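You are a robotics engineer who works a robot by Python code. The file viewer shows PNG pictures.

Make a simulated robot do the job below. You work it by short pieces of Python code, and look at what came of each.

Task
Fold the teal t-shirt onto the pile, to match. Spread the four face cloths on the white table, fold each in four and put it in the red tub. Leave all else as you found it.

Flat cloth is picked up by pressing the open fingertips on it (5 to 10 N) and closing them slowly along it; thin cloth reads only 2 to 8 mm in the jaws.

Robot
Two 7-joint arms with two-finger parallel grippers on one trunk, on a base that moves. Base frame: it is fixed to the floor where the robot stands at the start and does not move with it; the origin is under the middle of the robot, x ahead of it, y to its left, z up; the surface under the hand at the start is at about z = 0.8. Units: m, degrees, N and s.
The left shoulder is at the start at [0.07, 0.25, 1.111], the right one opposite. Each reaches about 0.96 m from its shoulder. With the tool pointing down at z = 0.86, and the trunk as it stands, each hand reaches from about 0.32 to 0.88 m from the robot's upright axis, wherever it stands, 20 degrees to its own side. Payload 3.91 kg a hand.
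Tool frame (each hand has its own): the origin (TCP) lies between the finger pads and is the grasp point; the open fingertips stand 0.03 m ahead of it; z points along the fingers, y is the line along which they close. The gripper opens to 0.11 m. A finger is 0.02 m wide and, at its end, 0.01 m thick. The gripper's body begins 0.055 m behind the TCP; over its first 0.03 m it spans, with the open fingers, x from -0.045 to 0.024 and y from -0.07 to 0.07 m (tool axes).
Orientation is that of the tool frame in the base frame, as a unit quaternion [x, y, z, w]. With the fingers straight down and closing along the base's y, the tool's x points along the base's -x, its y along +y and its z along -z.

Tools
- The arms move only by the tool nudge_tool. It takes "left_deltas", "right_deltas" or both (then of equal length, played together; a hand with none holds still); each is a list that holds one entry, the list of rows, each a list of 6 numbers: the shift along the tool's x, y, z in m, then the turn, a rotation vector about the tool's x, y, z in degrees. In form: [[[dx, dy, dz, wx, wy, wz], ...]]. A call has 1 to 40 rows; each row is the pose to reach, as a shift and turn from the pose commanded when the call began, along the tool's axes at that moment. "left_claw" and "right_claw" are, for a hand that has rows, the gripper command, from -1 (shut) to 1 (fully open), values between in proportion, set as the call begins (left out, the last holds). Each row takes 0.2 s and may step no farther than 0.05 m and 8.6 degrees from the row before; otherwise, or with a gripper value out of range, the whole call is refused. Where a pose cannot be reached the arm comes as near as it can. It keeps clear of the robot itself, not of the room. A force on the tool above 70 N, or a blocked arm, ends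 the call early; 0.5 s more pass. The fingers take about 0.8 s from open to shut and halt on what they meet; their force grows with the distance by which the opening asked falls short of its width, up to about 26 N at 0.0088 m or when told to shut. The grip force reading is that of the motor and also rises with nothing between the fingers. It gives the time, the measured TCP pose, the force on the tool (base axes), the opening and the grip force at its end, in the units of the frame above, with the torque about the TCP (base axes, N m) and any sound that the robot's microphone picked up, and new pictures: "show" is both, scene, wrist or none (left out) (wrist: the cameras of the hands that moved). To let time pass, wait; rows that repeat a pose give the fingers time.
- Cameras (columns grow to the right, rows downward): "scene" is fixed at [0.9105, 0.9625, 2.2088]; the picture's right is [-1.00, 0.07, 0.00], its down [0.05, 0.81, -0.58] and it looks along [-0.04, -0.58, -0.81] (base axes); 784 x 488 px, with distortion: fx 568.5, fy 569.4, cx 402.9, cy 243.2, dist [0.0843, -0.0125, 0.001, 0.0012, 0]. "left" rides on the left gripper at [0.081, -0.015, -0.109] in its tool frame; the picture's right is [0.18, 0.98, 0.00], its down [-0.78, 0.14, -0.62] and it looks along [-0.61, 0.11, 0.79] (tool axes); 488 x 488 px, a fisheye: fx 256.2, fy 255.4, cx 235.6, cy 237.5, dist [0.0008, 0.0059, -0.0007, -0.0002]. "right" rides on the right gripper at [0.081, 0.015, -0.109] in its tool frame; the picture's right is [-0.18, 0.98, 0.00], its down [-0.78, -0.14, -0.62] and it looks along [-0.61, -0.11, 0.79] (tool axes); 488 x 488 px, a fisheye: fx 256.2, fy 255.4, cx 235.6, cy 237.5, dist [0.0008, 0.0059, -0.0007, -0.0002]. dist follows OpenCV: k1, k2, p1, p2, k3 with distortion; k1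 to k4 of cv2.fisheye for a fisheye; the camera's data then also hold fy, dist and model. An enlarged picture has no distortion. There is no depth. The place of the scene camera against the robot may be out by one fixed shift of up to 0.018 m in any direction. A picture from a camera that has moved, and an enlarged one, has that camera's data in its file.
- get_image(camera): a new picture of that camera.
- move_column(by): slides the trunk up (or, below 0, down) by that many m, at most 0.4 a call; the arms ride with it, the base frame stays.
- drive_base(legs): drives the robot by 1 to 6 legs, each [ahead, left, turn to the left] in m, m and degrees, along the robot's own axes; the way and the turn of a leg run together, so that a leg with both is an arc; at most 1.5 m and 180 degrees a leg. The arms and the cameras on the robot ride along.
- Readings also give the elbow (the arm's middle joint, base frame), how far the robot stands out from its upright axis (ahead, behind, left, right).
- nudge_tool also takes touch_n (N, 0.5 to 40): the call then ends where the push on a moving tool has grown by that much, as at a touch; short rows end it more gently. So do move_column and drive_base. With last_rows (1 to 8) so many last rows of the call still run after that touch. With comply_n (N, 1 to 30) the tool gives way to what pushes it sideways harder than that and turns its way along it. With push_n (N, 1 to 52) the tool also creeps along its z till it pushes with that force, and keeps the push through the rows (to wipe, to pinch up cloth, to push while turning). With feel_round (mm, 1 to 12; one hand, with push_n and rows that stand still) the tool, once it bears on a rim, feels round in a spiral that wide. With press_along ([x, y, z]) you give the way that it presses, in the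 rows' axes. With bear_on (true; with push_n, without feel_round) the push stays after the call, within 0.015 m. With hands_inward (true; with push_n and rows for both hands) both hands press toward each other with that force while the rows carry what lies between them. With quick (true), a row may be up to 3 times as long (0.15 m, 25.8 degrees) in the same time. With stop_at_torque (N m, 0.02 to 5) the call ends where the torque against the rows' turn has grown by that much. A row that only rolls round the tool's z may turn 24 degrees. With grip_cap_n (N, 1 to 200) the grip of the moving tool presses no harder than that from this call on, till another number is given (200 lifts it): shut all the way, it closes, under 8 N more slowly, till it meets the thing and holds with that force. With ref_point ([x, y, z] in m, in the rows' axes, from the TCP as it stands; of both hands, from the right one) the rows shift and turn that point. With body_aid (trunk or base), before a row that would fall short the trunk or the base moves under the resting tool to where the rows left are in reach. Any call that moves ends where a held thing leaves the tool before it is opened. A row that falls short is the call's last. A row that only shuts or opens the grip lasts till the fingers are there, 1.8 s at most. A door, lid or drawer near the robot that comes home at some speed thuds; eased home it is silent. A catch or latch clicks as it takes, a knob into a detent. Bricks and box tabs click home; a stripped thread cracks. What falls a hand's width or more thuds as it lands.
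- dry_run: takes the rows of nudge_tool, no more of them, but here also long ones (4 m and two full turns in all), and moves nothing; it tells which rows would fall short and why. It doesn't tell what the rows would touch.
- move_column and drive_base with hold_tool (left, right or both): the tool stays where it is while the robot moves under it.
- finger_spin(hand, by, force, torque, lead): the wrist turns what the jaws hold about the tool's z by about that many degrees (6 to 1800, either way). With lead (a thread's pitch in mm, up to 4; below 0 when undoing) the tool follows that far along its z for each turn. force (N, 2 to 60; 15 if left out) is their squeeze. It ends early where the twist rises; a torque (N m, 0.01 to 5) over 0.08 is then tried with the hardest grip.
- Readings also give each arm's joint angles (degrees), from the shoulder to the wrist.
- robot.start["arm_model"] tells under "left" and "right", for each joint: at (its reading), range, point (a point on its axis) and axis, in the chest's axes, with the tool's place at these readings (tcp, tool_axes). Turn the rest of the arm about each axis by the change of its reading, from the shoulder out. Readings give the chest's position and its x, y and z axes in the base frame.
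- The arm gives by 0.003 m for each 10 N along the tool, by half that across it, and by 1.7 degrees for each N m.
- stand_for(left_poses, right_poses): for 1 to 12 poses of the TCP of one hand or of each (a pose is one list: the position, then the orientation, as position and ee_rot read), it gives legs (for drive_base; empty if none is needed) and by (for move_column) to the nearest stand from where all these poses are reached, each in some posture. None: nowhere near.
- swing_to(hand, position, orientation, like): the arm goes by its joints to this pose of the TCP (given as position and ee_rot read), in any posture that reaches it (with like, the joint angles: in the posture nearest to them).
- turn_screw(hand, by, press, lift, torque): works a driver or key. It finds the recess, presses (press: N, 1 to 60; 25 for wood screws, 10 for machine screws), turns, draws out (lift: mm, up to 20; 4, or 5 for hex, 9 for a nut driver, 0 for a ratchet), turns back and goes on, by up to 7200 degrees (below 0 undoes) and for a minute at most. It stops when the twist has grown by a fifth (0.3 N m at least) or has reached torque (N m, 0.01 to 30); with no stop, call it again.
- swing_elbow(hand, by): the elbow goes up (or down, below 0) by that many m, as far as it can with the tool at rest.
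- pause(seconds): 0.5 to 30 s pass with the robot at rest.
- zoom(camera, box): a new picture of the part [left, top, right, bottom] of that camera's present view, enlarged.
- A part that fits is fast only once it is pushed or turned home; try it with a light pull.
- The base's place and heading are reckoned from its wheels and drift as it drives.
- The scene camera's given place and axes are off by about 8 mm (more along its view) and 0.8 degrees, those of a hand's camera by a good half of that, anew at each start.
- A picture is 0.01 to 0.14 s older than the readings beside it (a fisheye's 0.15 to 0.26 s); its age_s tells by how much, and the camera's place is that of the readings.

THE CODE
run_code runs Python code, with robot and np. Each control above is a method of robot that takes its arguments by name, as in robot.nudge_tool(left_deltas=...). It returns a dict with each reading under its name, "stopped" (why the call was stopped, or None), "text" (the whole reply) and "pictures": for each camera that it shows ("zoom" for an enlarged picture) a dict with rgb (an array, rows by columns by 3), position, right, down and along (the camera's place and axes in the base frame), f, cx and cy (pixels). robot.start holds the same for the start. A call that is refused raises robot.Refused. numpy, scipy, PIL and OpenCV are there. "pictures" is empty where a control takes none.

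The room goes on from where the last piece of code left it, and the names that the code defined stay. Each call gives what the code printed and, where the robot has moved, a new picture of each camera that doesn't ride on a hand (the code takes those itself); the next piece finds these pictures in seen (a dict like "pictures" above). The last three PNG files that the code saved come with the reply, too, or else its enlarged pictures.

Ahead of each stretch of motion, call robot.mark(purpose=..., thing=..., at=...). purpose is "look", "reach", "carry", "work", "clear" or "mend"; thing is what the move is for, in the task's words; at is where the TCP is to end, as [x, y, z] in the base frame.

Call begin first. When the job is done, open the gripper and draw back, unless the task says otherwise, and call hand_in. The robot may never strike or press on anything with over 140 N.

Request:
begin()

```text
The code runs in /workdir/runs/start0.
clock: 0.0
left_position: [0.5664, 0.3693, 1.3576]
left_ee_rot: [-0.003, 1.0, -0.002, -0.003]
left_wrist_force: [0.0, 0.0, 0.0]
left_ft_torque: [0.0, 0.0, 0.0]
left_grip_width: 0.11
left_finger_force: 0.0
left_joint angles: [154.4, 33.4, -137.0, 65.2, 135.9, -109.7, 18.0]
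left_elbow: [0.2299, 0.4591, 1.4118]
right_position: [0.497, -0.0561, 1.4589]
right_ee_rot: [0.003, 1.0, -0.001, 0.0]
right_wrist_force: [0.0, 0.0, 0.0]
right_ft_torque: [0.0, 0.0, 0.0]
right_grip_width: 0.11
right_finger_force: 0.1
right_joint angles: [157.1, 3.9, -126.9, 51.4, -23.0, 115.4, -139.7]
right_elbow: [0.237, -0.2611, 1.4751]
trunk travel left (down, up): [-0.546, 0.394]
robot x, y, heading: [0.0015, 0.0004, 0.0]
stands out: [0.62, 0.29, 0.54, 0.35]
chest position: [0.0034, 0.0013, 1.1104]
chest axes: [[1.0, 0.0001, -0.0033], [-0.0001, 1.0, -0.0011], [0.0033, 0.0011, 1.0]]
at 0 s; pictures: scene
```

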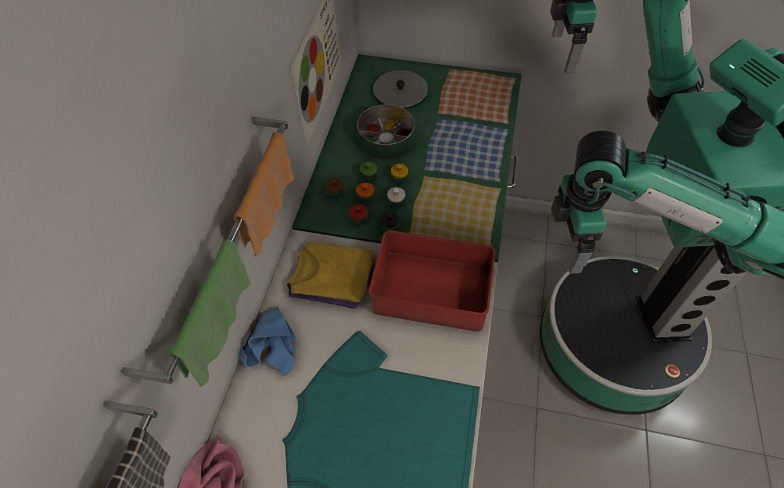

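```python
import numpy as np, cv2, json
from PIL import Image
print(robot.start.keys())
print(robot.start['text'])
print(robot.start['arm_model'])
for k,v in robot.start['pictures'].items():
    print(k,{a:b for a,b in v.items() if a!='rgb'})
L=robot.get_image(camera='left'); R=robot.get_image(camera='right')
print(L['text'])
for n,r in (('left',L),('right',R)):
    p=r['pictures'][n]
    print({a:b for a,b in p.items() if a!='rgb'})
    Image.fromarray(p['rgb']).resize((976,976),Image.LANCZOS).save(n+'.png')
Image.fromarray(robot.start['pictures']['scene']['rgb']).resize((1568,976),Image.LANCZOS).save('scene.png')
```

```text
dict_keys(['stopped', 'text', 'clock', 'left_position', 'left_ee_rot', 'left_wrist_force', 'left_ft_torque', 'left_grip_width', 'left_finger_force', 'left_joint angles', 'left_elbow', 'right_position', 'right_ee_rot', 'right_wrist_force', 'right_ft_torque', 'right_grip_width', 'right_finger_force', 'right_joint angles', 'right_elbow', 'trunk travel left (down, up)', 'robot x, y, heading', 'stands out', 'chest position', 'chest axes', 'pictures', 'arm_model'])
clock: 0.0
left_position: [0.5664, 0.3693, 1.3576]
left_ee_rot: [-0.003, 1.0, -0.002, -0.003]
left_wrist_force: [0.0, 0.0, 0.0]
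left_ft_torque: [0.0, 0.0, 0.0]
left_grip_width: 0.11
left_finger_force: 0.0
left_joint angles: [154.4, 33.4, -137.0, 65.2, 135.9, -109.7, 18.0]
left_elbow: [0.2299, 0.4591, 1.4118]
right_position: [0.497, -0.0561, 1.4589]
right_ee_rot: [0.003, 1.0, -0.001, 0.0]
right_wrist_force: [0.0, 0.0, 0.0]
right_ft_torque: [0.0, 0.0, 0.0]
right_grip_width: 0.11
right_finger_force: 0.1
right_joint angles: [157.1, 3.9, -126.9, 51.4, -23.0, 115.4, -139.7]
right_elbow: [0.237, -0.2611, 1.4751]
trunk travel left (down, up): [-0.546, 0.394]
robot x, y, heading: [0.0015, 0.0004, 0.0]
stands out: [0.62, 0.29, 0.54, 0.35]
chest position: [0.0034, 0.0013, 1.1104]
chest axes: [[1.0, 0.0001, -0.0033], [-0.0001, 1.0, -0.0011], [0.0033, 0.0011, 1.0]]
{'left': {'at': [154.44, 33.44, -137.05, 65.21, 135.89, -109.67, 17.95], 'range': [[-66.0, 170.0], [-23.0, 147.0], [-147.0, 147.0], [2.0, 144.0], [-164.0, 164.0], [-115.0, 115.0], [-172.0, 172.0]], 'point': [[0.0664, 0.1732, 0.0007], [0.0664, 0.2488, 0.0008], [0.1093, 0.3148, 0.0914], [0.2259, 0.4575, 0.3032], [0.3316, 0.4384, 0.3568], [0.5571, 0.3666, 0.4421], [0.5572, 0.3665, 0.3871]], 'axis': [[0.0, -1.0, -0.0011], [-0.9035, -0.0005, 0.4285], [-0.3576, -0.5502, -0.7546], [0.4428, 0.6115, -0.6557], [-0.8964, 0.2856, -0.339], [-0.304, -0.9527, 0.0012], [-0.0021, 0.002, 1.0]], 'slides': [False, False, False, False, False, False, False], 'tcp': [0.5575, 0.3662, 0.2521], 'tool_axes': [[-1.0, -0.0045, -0.0021], [-0.0045, 1.0, -0.002], [0.0021, -0.002, -1.0]]}, 'right': {'at': [157.08, 3.92, -126.86, 51.35, -22.99, 115.4, -139.67], 'range': [[-66.0, 170.0], [-23.0, 147.0], [-147.0, 147.0], [2.0, 144.0], [-164.0, 164.0], [-115.0, 115.0], [-172.0, 172.0]], 'point': [[0.0664, -0.1756, 0.0004], [0.0664, -0.2512, 0.0003], [0.1126, -0.2596, 0.1107], [0.2321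, -0.263, 0.3647], [0.3125, -0.2054, 0.4327], [0.486, -0.0594, 0.5418], [0.4864, -0.0594, 0.4868]], 'axis': [[0.0, -1.0, -0.0011], [0.9223, 0.0004, -0.3864], [0.3855, -0.0694, 0.9201], [-0.7221, 0.5981, 0.3476], [0.6894, 0.5802, 0.4337], [-0.6422, 0.7665, -0.0047], [0.0071, -0.0002, -1.0]], 'slides': [False, False, False, False, False, False, False], 'tcp': [0.4873, -0.0594, 0.3518], 'tool_axes': [[-1.0, 0.0064, -0.0071], [0.0064, 1.0, -0.0001], [0.0071, -0.0002, -1.0]]}}
scene {'position': array([0.9105, 0.9625, 2.2088]), 'right': array([-0.9979,  0.0654,  0.    ]), 'down': array([ 0.0532,  0.8125, -0.5806]), 'along': array([-0.038 , -0.5793, -0.8142]), 'f': 568.5, 'cx': 402.9, 'cy': 243.2, 'fy': 569.4, 'dist': array([ 0.0843, -0.0125,  0.001 ,  0.0012,  0.    ]), 'model': 'radial', 'age_s': 0.091}
right {'position': array([ 0.4169, -0.0415,  1.5674]), 'right': array([ 0.1851,  0.9827, -0.0025]), 'down': array([ 0.7753, -0.1444,  0.615 ]), 'along': array([ 0.604 , -0.1158, -0.7885]), 'f': 256.2, 'cx': 235.6, 'cy': 237.5, 'fy': 255.4, 'dist': array([ 0.0008,  0.0059, -0.0007, -0.0002]), 'model': 'fisheye', 'age_s': 0.241}
left {'position': array([0.4864, 0.3547, 1.4673]), 'right': array([-0.1822,  0.9833, -0.0028]), 'down': array([0.7787, 0.1461, 0.6101]), 'along': array([ 0.6003,  0.109 , -0.7923]), 'f': 256.2, 'cx': 235.6, 'cy': 237.5, 'fy': 255.4, 'dist': array([ 0.0008,  0.0059, -0.0007, -0.0002]), 'model': 'fisheye', 'age_s': 0.176}
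taken
{'position': array([0.4864, 0.3547, 1.4673]), 'right': array([-0.1822,  0.9833, -0.0028]), 'down': array([0.7787, 0.1461, 0.6101]), 'along': array([ 0.6003,  0.109 , -0.7923]), 'f': 256.2, 'cx': 235.6, 'cy': 237.5, 'fy': 255.4, 'dist': array([ 0.0008,  0.0059, -0.0007, -0.0002]), 'model': 'fisheye', 'age_s': 0.176}
{'position': array([ 0.4169, -0.0415,  1.5674]), 'right': array([ 0.1851,  0.9827, -0.0025]), 'down': array([ 0.7753, -0.1444,  0.615 ]), 'along': array([ 0.604 , -0.1158, -0.7885]), 'f': 256.2, 'cx': 235.6, 'cy': 237.5, 'fy': 255.4, 'dist': array([ 0.0008,  0.0059, -0.0007, -0.0002]), 'model': 'fisheye', 'age_s': 0.241}
at 0 s; pictures: left.png, right.png, scene.png
```

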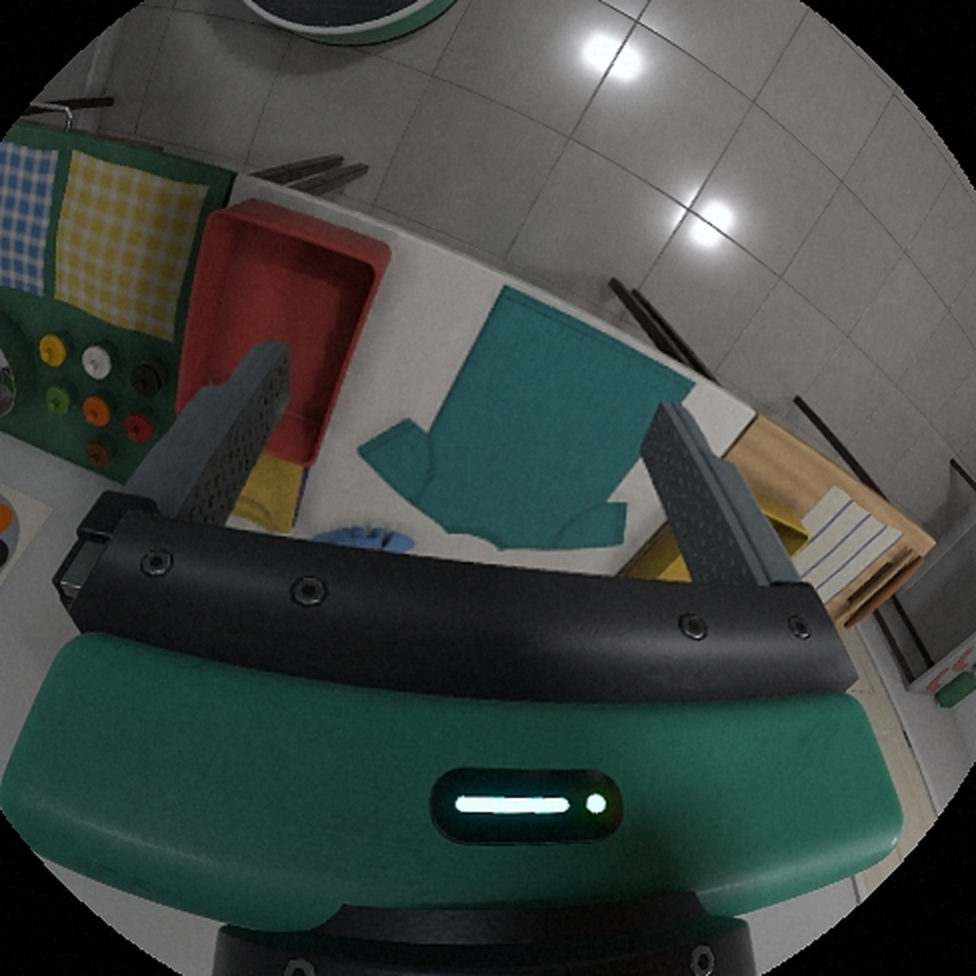

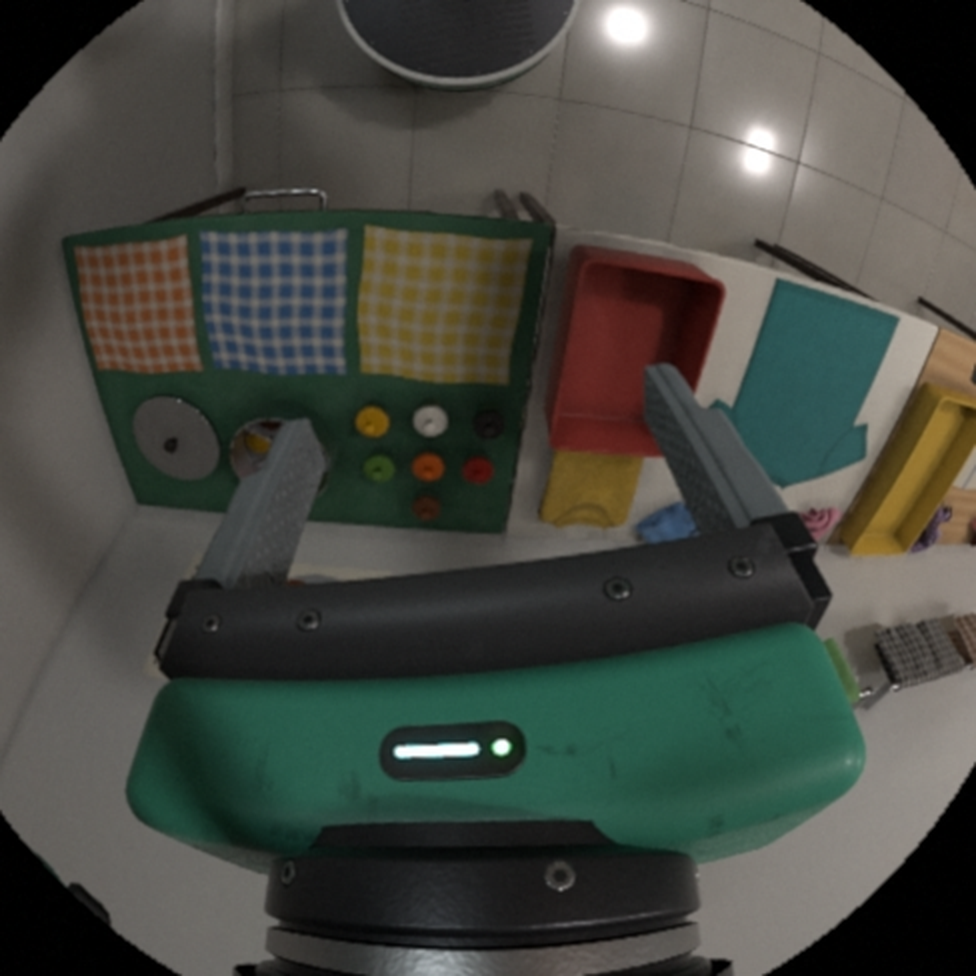

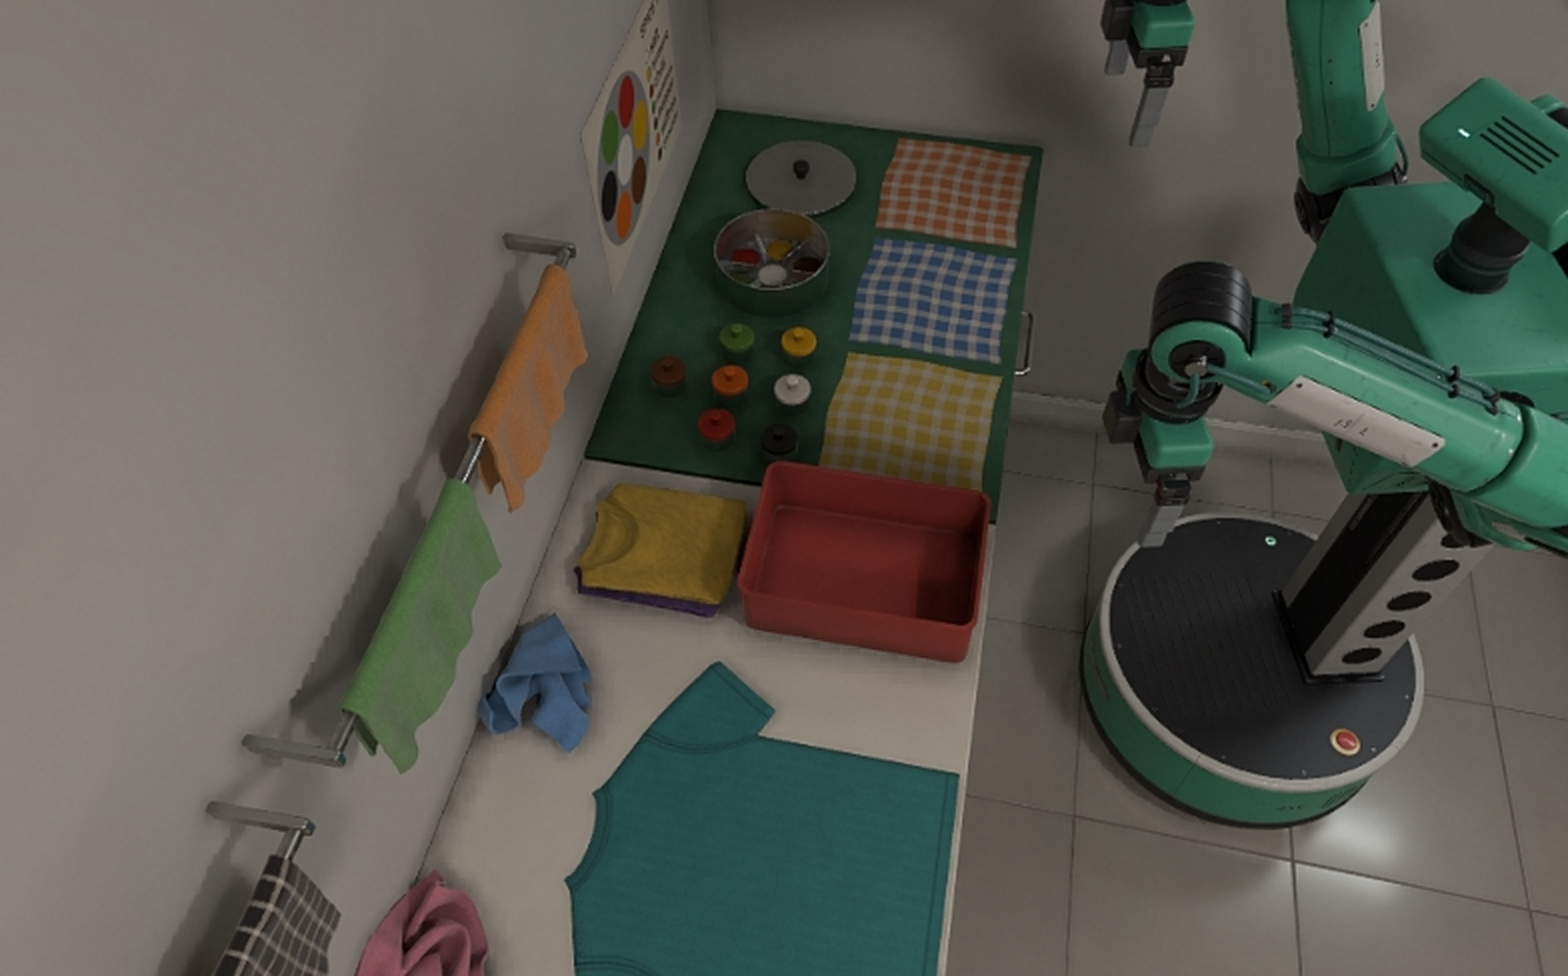

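```python
from scipy.spatial.transform import Rotation as Rot
from PIL import ImageDraw
def proj(p,P):
    P=np.asarray(P,float); sh=P.shape[:-1]; P=P.reshape(-1,3)
    d=P-np.asarray(p['position'])
    x=d@np.asarray(p['right']); y=d@np.asarray(p['down']); z=d@np.asarray(p['along'])
    m=p.get('model'); fx=p['f']; fy=p.get('fy',fx)
    if m=='fisheye':
        r=np.hypot(x,y)+1e-12; th=np.arctan2(r,z); k=p['dist']
        td=th*(1+k[0]*th**2+k[1]*th**4+k[2]*th**6+k[3]*th**8)
        u=fx*td*x/r+p['cx']; v=fy*td*y/r+p['cy']
        bad=th>1.4
    else:
        a=x/z;b=y/z
        if m=='radial':
            k1,k2,p1,p2,k3=p['dist']; r2=a*a+b*b; c=1+k1*r2+k2*r2**2+k3*r2**3
            a,b=a*c+2*p1*a*b+p2*(r2+2*a*a), b*c+p1*(r2+2*b*b)+2*p2*a*b
            bad=(z<=0)|(r2>2)
        else: bad=z<=0
        u=fx*a+p['cx']; v=fy*b+p['cy']
    u=np.where(bad,-1e4,u)
    return np.stack([u,v],-1).reshape(sh+(2,))
def ray(p,uv):
    m=p.get('model'); fx=p['f']; fy=p.get('fy',fx)
    K=np.array([[fx,0,p['cx']],[0,fy,p['cy']],[0,0,1.]])
    if m=='fisheye':
        a=(uv[0]-p['cx'])/fx;b=(uv[1]-p['cy'])/fy; td=np.hypot(a,b)+1e-12; th=td;k=p['dist']
        for i in range(20): th=td/(1+k[0]*th**2+k[1]*th**4+k[2]*th**6+k[3]*th**8)
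        d=np.array([np.sin(th)*a/td,np.sin(th)*b/td,np.cos(th)])
    elif m=='radial':
        q=cv2.undistortPoints(np.array([[uv]],float),K,np.asarray(p['dist']))[0,0]; d=np.array([q[0],q[1],1])
    else: d=np.array([(uv[0]-p['cx'])/fx,(uv[1]-p['cy'])/fy,1])
    d=d[0]*np.asarray(p['right'])+d[1]*np.asarray(p['down'])+d[2]*np.asarray(p['along'])
    return d/np.linalg.norm(d)
def hit(p,uv,z):
    d=ray(p,uv); o=np.asarray(p['position']); return o+d*(z-o[2])/d[2]
def tri(obs):
    A=np.zeros((3,3));b=np.zeros(3)
    for p,uv in obs:
        d=ray(p,uv);M=np.eye(3)-np.outer(d,d);A+=M;b+=M@np.asarray(p['position'])
    X=np.linalg.solve(A,b)
    return X,[float(np.linalg.norm(np.cross(X-p['position'],ray(p,uv)))) for p,uv in obs]
def top(p,z,xr,yr,s=1000,grid=0.05,gain=1.3,name=None):
    # x up, y to the left (as the robot sees it)
    H=int(round((xr[1]-xr[0])*s));W=int(round((yr[1]-yr[0])*s))
    X=xr[1]-(np.arange(H)+.5)/s; Y=yr[1]-(np.arange(W)+.5)/s
    P=np.stack(np.broadcast_arrays(X[:,None],Y[None,:],z),-1)
    uv=proj(p,P).astype(np.float32)
    im=cv2.remap(p['rgb'],uv[...,0],uv[...,1],cv2.INTER_CUBIC)
    im=np.clip(im*float(gain),0,255).astype(np.uint8)
    if grid:
        ov=im.copy()
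        for x in np.arange(np.ceil(xr[0]/grid-1e-6),np.floor(xr[1]/grid+1e-6)+1)*grid:
            r=int(round((xr[1]-x)*s)); cv2.line(ov,(0,r),(W,r),(255,255,255),1)
        for y in np.arange(np.ceil(yr[0]/grid-1e-6),np.floor(yr[1]/grid+1e-6)+1)*grid:
            c=int(round((yr[1]-y)*s)); cv2.line(ov,(c,0),(c,H),(255,255,255),1)
        im=cv2.addWeighted(im,.75,ov,.25,0)
        for x in np.arange(np.ceil(xr[0]/grid-1e-6),np.floor(xr[1]/grid+1e-6)+1)*grid:
            r=int(round((xr[1]-x)*s)); cv2.putText(im,'%.2f'%x,(2,r-2),0,.4,(255,255,0),1)
        for y in np.arange(np.ceil(yr[0]/grid-1e-6),np.floor(yr[1]/grid+1e-6)+1)*grid:
            c=int(round((yr[1]-y)*s)); cv2.putText(im,'%.2f'%y,(c+2,12),0,.4,(255,255,0),1)
    if name: Image.fromarray(im).save(name)
    return im
S0=robot.start['pictures']['scene']; L0=L['pictures']['left']; R0=R['pictures']['right']
top(S0,0.8,(0.5,1.4),(-0.2,1.4),s=900,grid=.1,name='a.png')
top(L0,0.8,(0.5,1.4),(-0.2,2.0),s=700,grid=.1,name='b.png')
top(R0,0.8,(0.5,1.4),(-0.2,2.0),s=700,grid=.1,name='c.png')
for nm,s_,l_,r_ in [('hem R',(958,773),(505,286),(777,280)),('sleeve tip',(719,661),(358,450),None),('sleeve in',(773,711),(412,418),(718,400)),('hem L',None,(695,383),(898,318)),('neck',(595,793),(448,532),None),('neck2',(567,879),(503,548),None)]:
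    obs=[(p,np.array(uv)/2-.25) for p,uv in ((S0,s_),(L0,l_),(R0,r_)) if uv]
    print(nm,tri(obs))
```

```text
hem R (array([0.67892893, 0.42661321, 0.8044812 ]), [0.0036267436501255194, 0.01037834974669146, 0.007236980933627411])
sleeve tip (array([0.98004158, 0.25091525, 0.79969301]), [0.0070312820023470625, 0.0070312820023472125])
sleeve in (array([0.91074766, 0.32780865, 0.79679572]), [0.006980905022851737, 0.011716769019704603, 0.005344258219969658])
hem L (array([0.77736222, 0.77416085, 0.76314239]), [0.011078882758825242, 0.011078882758824975])
neck (array([1.13981132, 0.42256535, 0.79392235]), [0.008200963656612487, 0.00820096365661271])
neck2 (array([1.16588938, 0.52898295, 0.79352064]), [0.011467664450561809, 0.011467664450561861])
at 0 s; pictures: a.png, b.png, c.png
```

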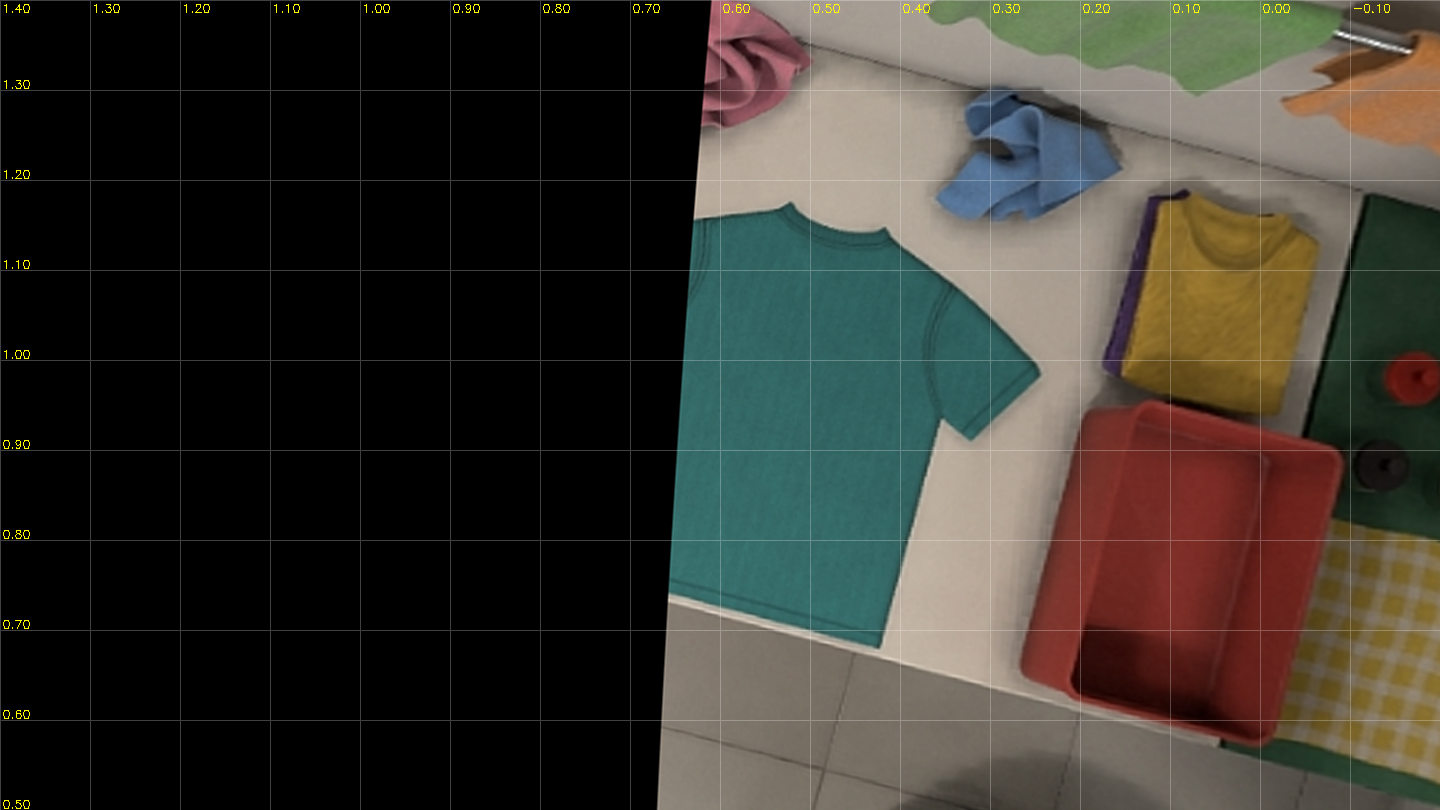

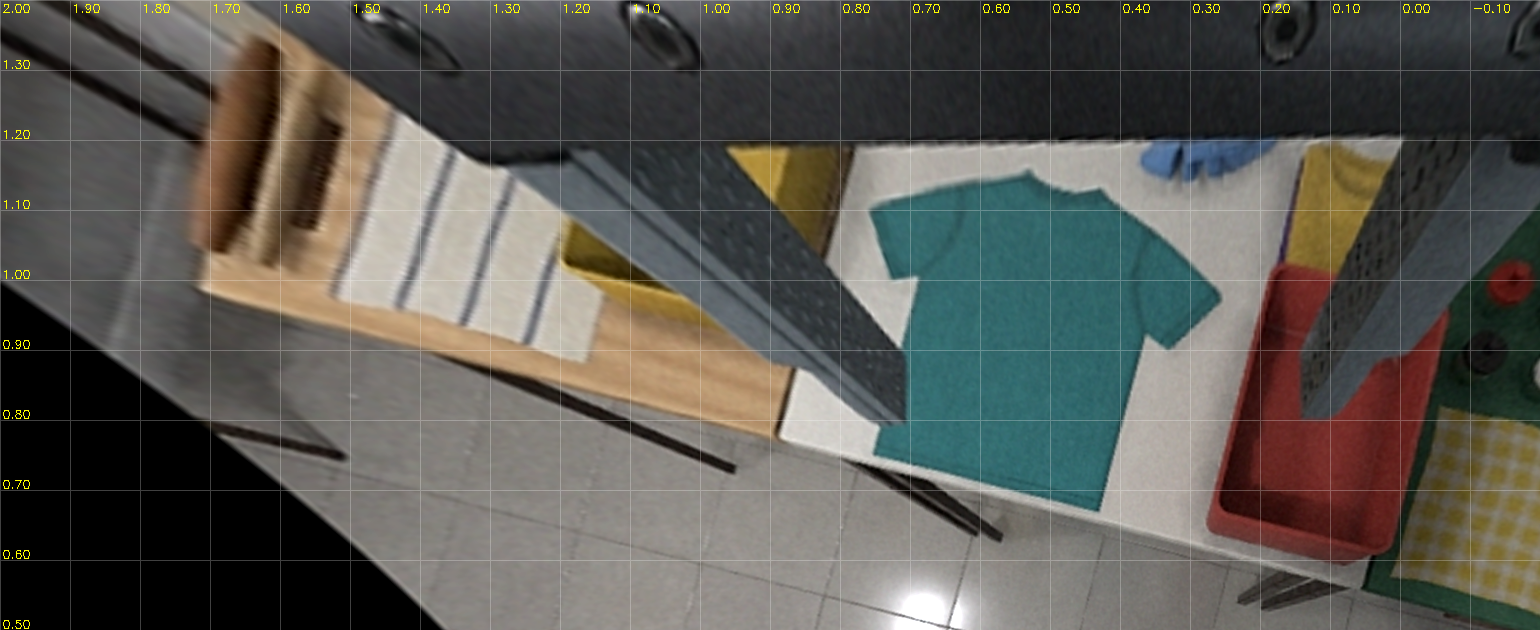

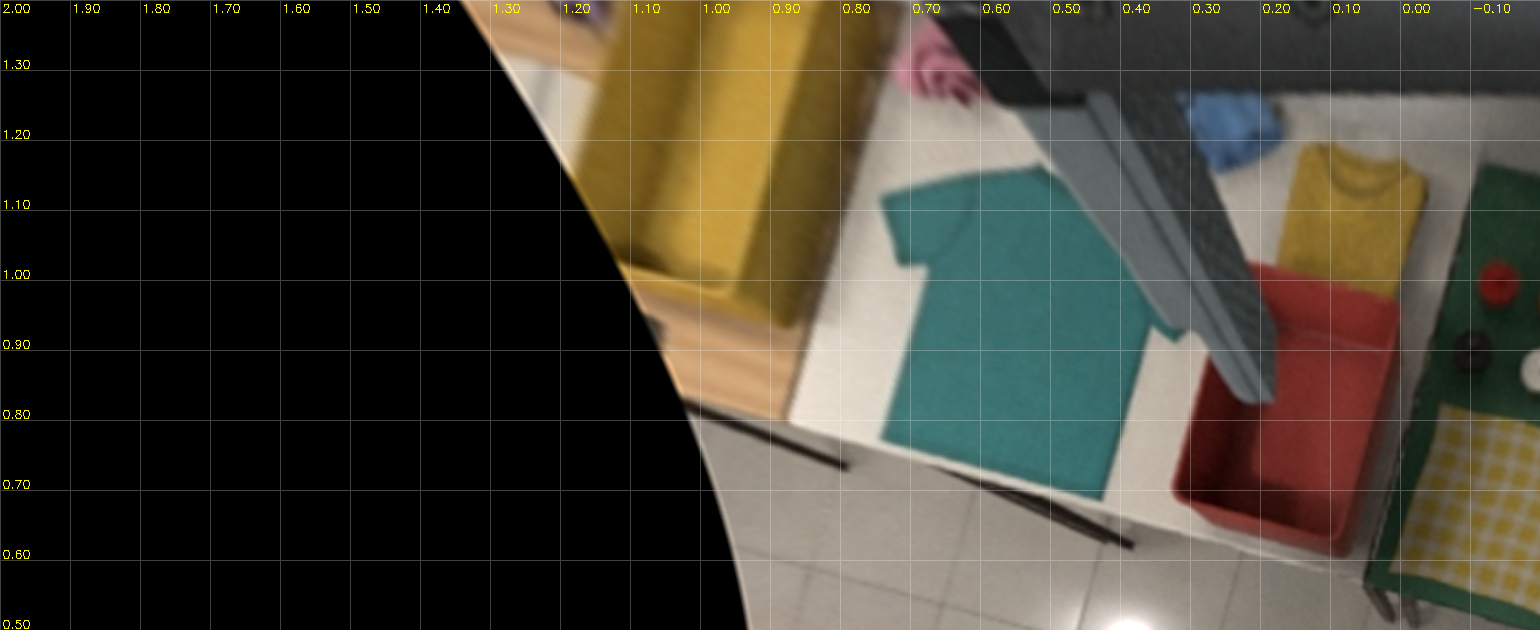

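```python
def zm(cam,box,name=None,gain=1.3):
    r=robot.zoom(camera=cam,box=box); p=r['pictures']['zoom']
    if name: Image.fromarray(np.clip(p['rgb']*float(gain),0,255).astype(np.uint8)).save(name)
    return p
Zpile=zm('scene',[275,225,395,325],'a.png',1.5)
Zsh=zm('scene',[170,290,490,488],'b.png',1.5)
Zrail=zm('scene',[90,100,330,488],'c.png',1.5)
print(Zpile['rgb'].shape,{a:b for a,b in Zpile.items() if a!='rgb'})
```

```text
(488, 784, 3) {'position': array([0.9105, 0.9625, 2.2088]), 'right': array([-0.9979,  0.0654,  0.    ]), 'down': array([ 0.0532,  0.8125, -0.5806]), 'along': array([-0.038 , -0.5793, -0.8142]), 'f': 2785.3, 'cx': 723.4, 'cy': 89.0, 'age_s': 0.091}
at 0 s; pictures: a.png, b.png, c.png
```

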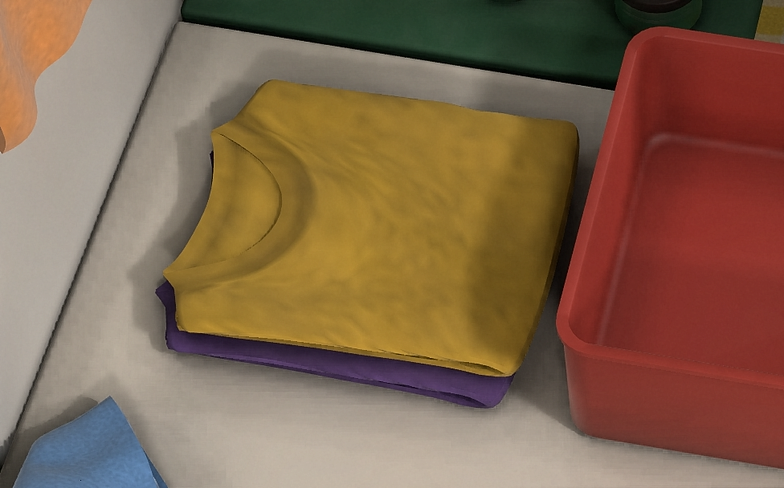

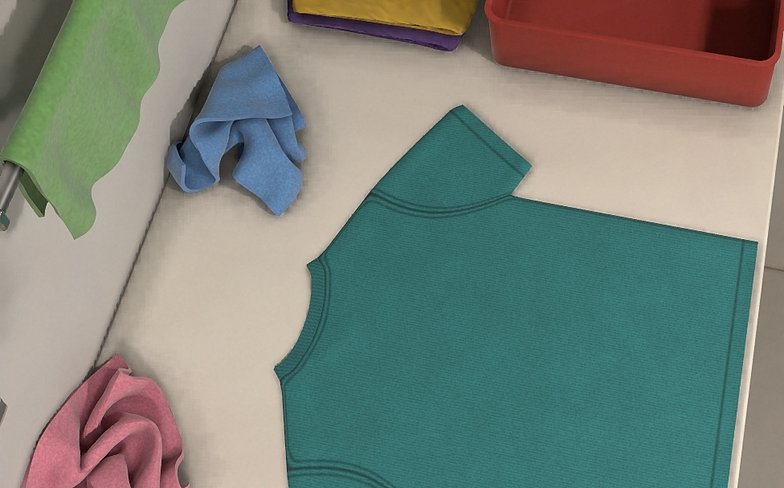

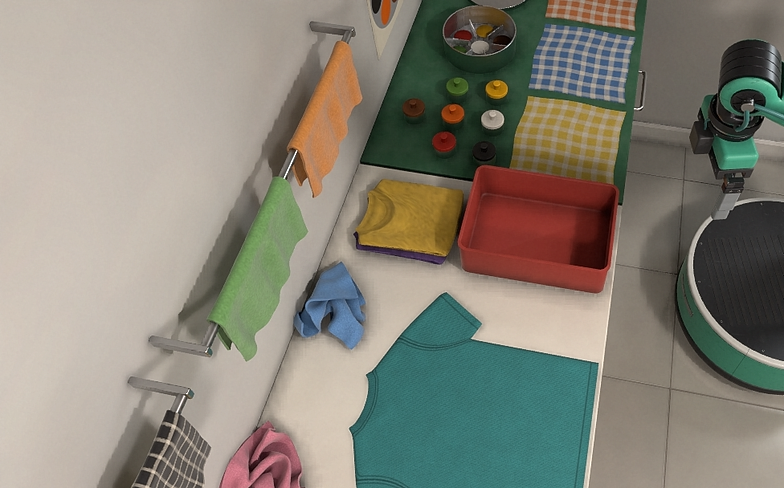

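```python
# table edge direction from the scene picture
e=[hit(S0,np.array(uv)/2-.25,0.8) for uv in [(993,525),(947,975),(586,459),(428,852)]]
print(np.round(e,3))
print(np.degrees(np.arctan2(*(e[1]-e[0])[:2])),np.degrees(np.arctan2(*(e[3]-e[2])[:2])))
TH=np.radians(-14.3)
RT=Rot.from_euler('z',TH); MT=RT.as_matrix()
def B(p): return np.asarray(p,float)@MT.T   # table->base
def T(p): return np.asarray(p,float)@MT     # base->table
def tcam(p):
    q=dict(p)
    for k in ('position','right','down','along'): q[k]=T(p[k])
    return q
top(tcam(S0),0.8,(0.5,1.25),(0.1,1.1),s=1300,grid=.05,name='a.png')
top(tcam(L0),0.8,(0.5,1.25),(0.1,1.1),s=1300,grid=.05,name='b.png')
Zr=zm('right',[380,230,488,380],'c.png',1.5)
```

```text
[[ 0.573  0.047  0.8  ]
 [ 0.728  0.658  0.8  ]
 [ 1.181 -0.115  0.8  ]
 [ 1.342  0.476  0.8  ]]
14.275201700071891 15.27474961047825
at 0 s; pictures: a.png, b.png, c.png
```

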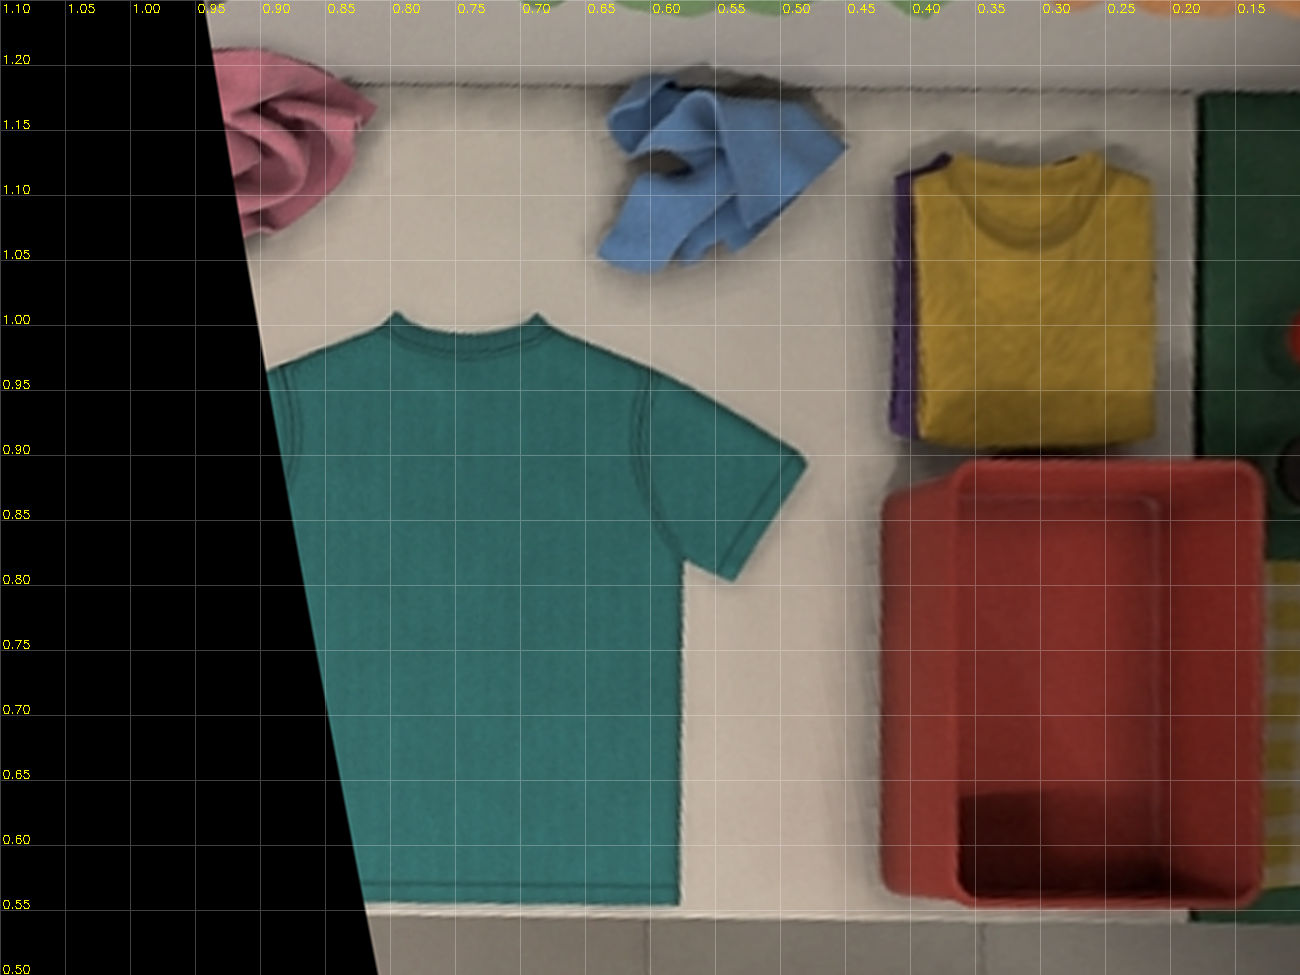

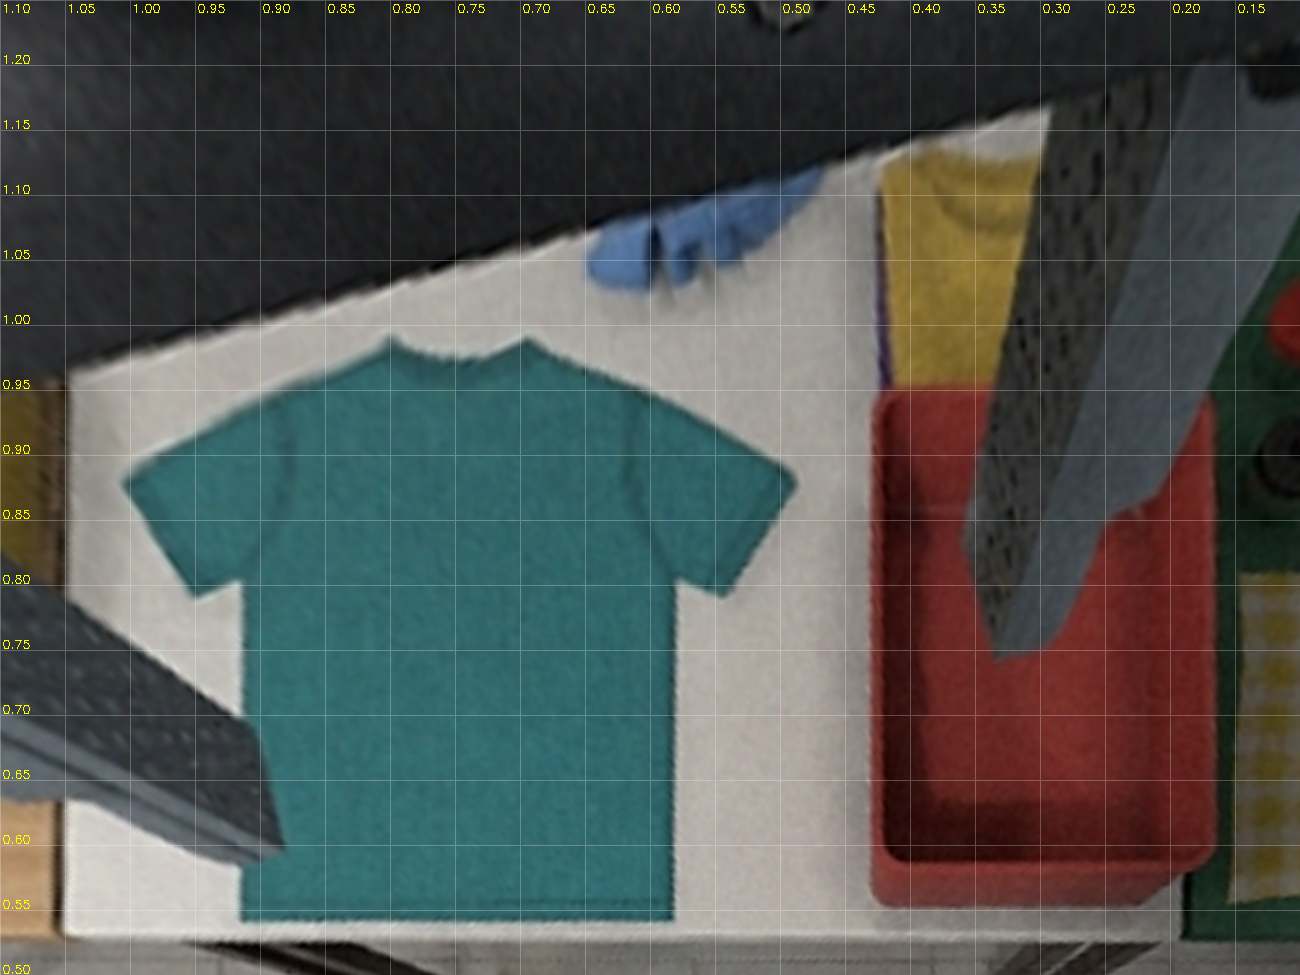

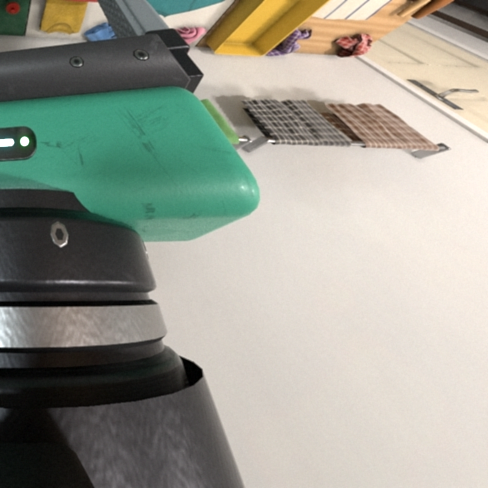

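```python
S0t=tcam(S0)
def hitu(p,uv,u):
    d=ray(p,uv); o=np.asarray(p['position']); return o+d*(u-o[0])/d[0]
for uv in [(505,240),(246,742),(210,808)]:
    print(uv,hitu(S0t,np.array(uv)/2-.25,1.18).round(3))
zr=hitu(S0t,np.array((246,742))/2-.25,1.18)[2]
for uv in [(567,250),(337,755),(478,438),(555,265),(457,482),(350,710)]:
    print(uv,hit(S0t,np.array(uv)/2-.25,zr).round(3))
for uv in [(403,771),(500,565),(513,511),(587,358)]:
    print(uv,hitu(S0t,np.array(uv)/2-.25,1.09).round(3))
# tub
R0t=tcam(R0); L0t=tcam(L0)
print(tri([(S0t,np.array((975,622))/2),(L0t,np.array((388,246))/2),(R0t,np.array((722,284))/2)]))
print(tri([(S0t,np.array((741,586))/2),(L0t,np.array((315,463))/2)]))
print(tri([(S0t,np.array((989,493))/2),(L0t,np.array((212,212))/2),(R0t,np.array((581,260))/2)]))
print('pile',tri([(S0t,np.array((620,485))/2),(R0t,np.array((541,514))/2)]),tri([(S0t,np.array((582,586))/2),(L0t,np.array((292,531))/2),(R0t,np.array((626,520))/2)]))
zm('scene',[110,220,270,400],'a.png',1.5);zm('scene',[200,105,330,265],'b.png',1.5)
print([m for m in dir(robot) if not m.startswith('_')])
```

```text
(505, 240) [1.18  0.22  1.279]
(246, 742) [1.18  0.857 1.289]
(210, 808) [1.18  0.915 1.291]
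(567, 250) [1.099 0.233 1.289]
(337, 755) [1.101 0.856 1.289]
(478, 438) [1.105 0.514 1.289]
(555, 265) [1.105 0.259 1.289]
(457, 482) [1.106 0.57  1.289]
(350, 710) [1.108 0.816 1.289]
(403, 771) [1.09  0.824 1.178]
(500, 565) [1.09  0.579 1.151]
(513, 511) [1.09  0.523 1.174]
(587, 358) [1.09  0.264 1.14 ]
(array([0.55167427, 0.4225989 , 0.90489433]), [0.010933254926003812, 0.023351328671416996, 0.013506353484230784])
(array([0.86285623, 0.42796516, 0.90290345]), [0.011207278073193702, 0.011207278073193688])
(array([0.5605081 , 0.214267  , 0.90795012]), [0.003534934942906483, 0.0051533772157041505, 0.0025076159512063038])
pile (array([1.09298981, 0.23943407, 0.82139622]), [0.007490767473805523, 0.007490767473805903]) (array([1.09565233, 0.42194308, 0.82309022]), [0.010309788196185802, 0.006928354439779118, 0.0042345540923532385])
['Refused', 'start']
at 0 s; pictures: a.png, b.png
```

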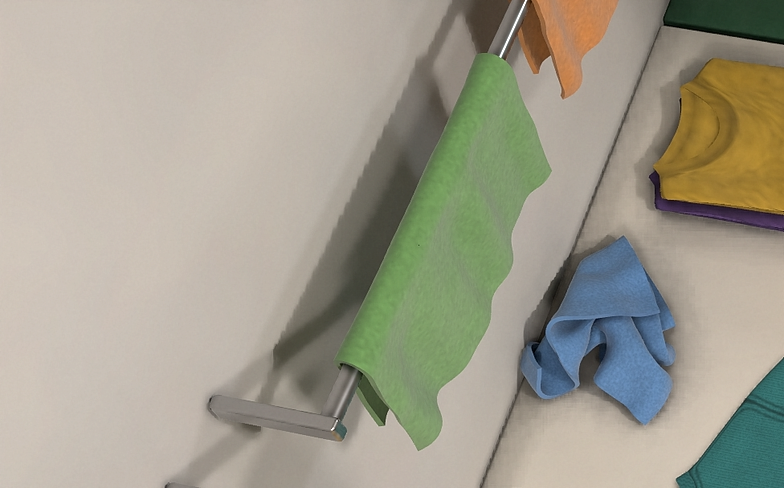

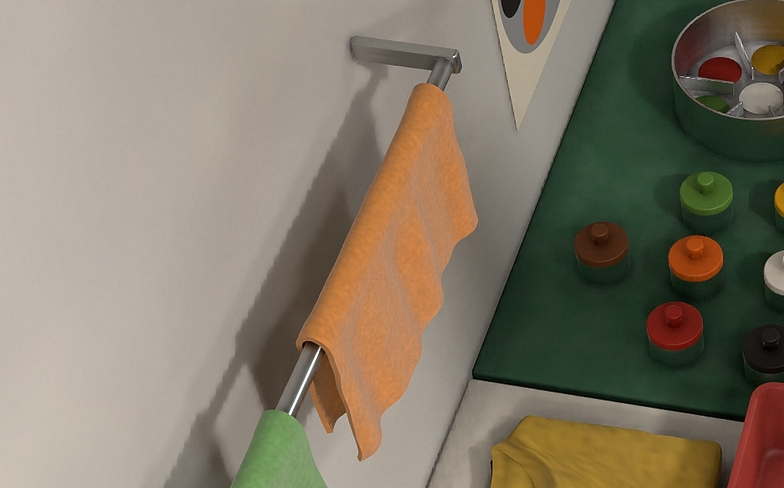

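```python
from scipy.spatial.transform import Slerp
from scipy.interpolate import PchipInterpolator
ST={}
def upd(r):
    for k,v in r.items():
        if k not in('pictures','text'): ST[k]=v
    return r
upd(robot.start)
RD=Rot.from_quat([0,1,0,0])
def ori(yaw=0,lu=0,lv=0): return Rot.from_rotvec(np.radians([-lv,lu,0]))*Rot.from_euler('z',yaw,degrees=True)*RD
TIP=np.array([0,0,0.03])
def cur(h):
    R_=RT.inv()*Rot.from_quat(ST[h+'_ee_rot']); return T(ST[h+'_position'])+R_.apply(TIP),R_
def unori(R_):
    up=-R_.apply([0,0,1]); ax=np.cross([0,0,1],up); s=np.linalg.norm(ax); a=np.arctan2(s,up[2])
    rv=ax/s*a if s>1e-9 else np.zeros(3)
    Y=Rot.from_rotvec(-rv)*R_*RD.inv()
    return np.array([np.degrees(Y.as_rotvec()[2]),np.degrees(rv[1]),-np.degrees(rv[0])])
def base_t():
    x,y,h=ST['robot x, y, heading']; p=T([x,y,0]); return p[0],p[1],h-np.degrees(TH)
def rep(r=None):
    if r is not None and r.get('stopped'): print('STOPPED',r['stopped'])
    for h in('left','right'):
        p,R_=cur(h)
        print(h,'tip',p.round(4),'ori',unori(R_).round(1),'F',T(ST[h+'_wrist_force']).round(1),'w',ST[h+'_grip_width'],'gf',ST[h+'_finger_force'],'q',ST[h+'_joint angles'],'elb',T(ST[h+'_elbow']).round(2))
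    print('base',np.round(base_t(),3),'chest z',ST['chest position'][2],'t',ST['clock'])
def leg_to(u,v,hd):
    bu,bv,bh=base_t(); a=np.radians(bh); th=np.radians(hd-bh)
    d=np.array([[np.cos(a),np.sin(a)],[-np.sin(a),np.cos(a)]])@np.array([u-bu,v-bv])
    if abs(th)>1e-6:
        V=np.array([[np.sin(th),-(1-np.cos(th))],[1-np.cos(th),np.sin(th)]])/th; d=np.linalg.solve(V,d)
    return [float(d[0]),float(d[1]),float(hd-bh)]
def mark(purpose,thing,tip): robot.mark(purpose=purpose,thing=thing,at=[float(x) for x in B(np.array(tip)+[0,0,0.03])])
def pic(c): return tcam(robot.get_image(camera=c)['pictures'][c])
def save(p,name,k=2,gain=1.3):
    im=Image.fromarray(np.clip(p['rgb']*float(gain),0,255).astype(np.uint8)); im=im.resize((int(im.width*k),int(im.height*k)),Image.LANCZOS); im.save(name)
mark('reach','teal t-shirt',[0.58,0.6,0.8])
r=upd(robot.drive_base(legs=[leg_to(0.17,0.745,0)])); print(r['text']); rep(r)
L1=pic('left');R1=pic('right');S1=pic('scene')
top(L1,0.8,(0.5,1.25),(0.1,1.1),s=1300,name='a.png');top(R1,0.8,(0.5,1.25),(0.1,1.1),s=1300,name='b.png');save(R1,'c.png')
```

```text
clock: 4.2
left_position: [0.9816, 0.9008, 1.3592]
left_ee_rot: [0.111, 0.994, -0.002, -0.002]
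left_wrist_force: [-0.2, 0.1, 0.3]
left_ft_torque: [-0.02, -0.02, 0.01]
left_grip_width: 0.11
left_finger_force: 0.0
left_joint angles: [154.5, 33.4, -137.0, 65.2, 136.0, -109.7, 18.0]
left_elbow: [0.676, 1.066, 1.413]
right_position: [0.8183, 0.5017, 1.4597]
right_ee_rot: [0.117, 0.993, -0.001, 0.001]
right_wrist_force: [0.1, -0.2, 0.2]
right_ft_torque: [0.01, 0.03, 0.0]
right_grip_width: 0.11
right_finger_force: 0.1
right_joint angles: [157.1, 4.0, -126.9, 51.3, -23.0, 115.5, -139.7]
right_elbow: [0.5201, 0.3619, 1.4749]
trunk travel left (down, up): [-0.546, 0.394]
robot x, y, heading: [0.3461, 0.6688, -13.1]
stands out: [0.61, 0.29, 0.54, 0.35]
chest position: [0.351, 0.6704, 1.1104]
chest axes: [[0.9743, -0.2252, -0.0025], [0.2252, 0.9743, 0.0002], [0.0024, -0.0008, 1.0]]
left tip [0.7286 1.1152 1.3292] ori [1.6 0.2 0.3] F [-0.2  0.   0.3] w 0.11 gf 0.0 q [154.5, 33.4, -137.0, 65.2, 136.0, -109.7, 18.0] elb [0.39 1.2  1.41]
right tip [0.6691 0.6882 1.4297] ori [ 0.9 -0.1  0.1] F [ 0.1 -0.2  0.2] w 0.11 gf 0.1 q [157.1, 4.0, -126.9, 51.3, -23.0, 115.5, -139.7] elb [0.41 0.48 1.47]
base [0.17  0.734 1.2  ] chest z 1.1104 t 4.2
at 4 s; pictures: scene, a.png, b.png, c.png
```

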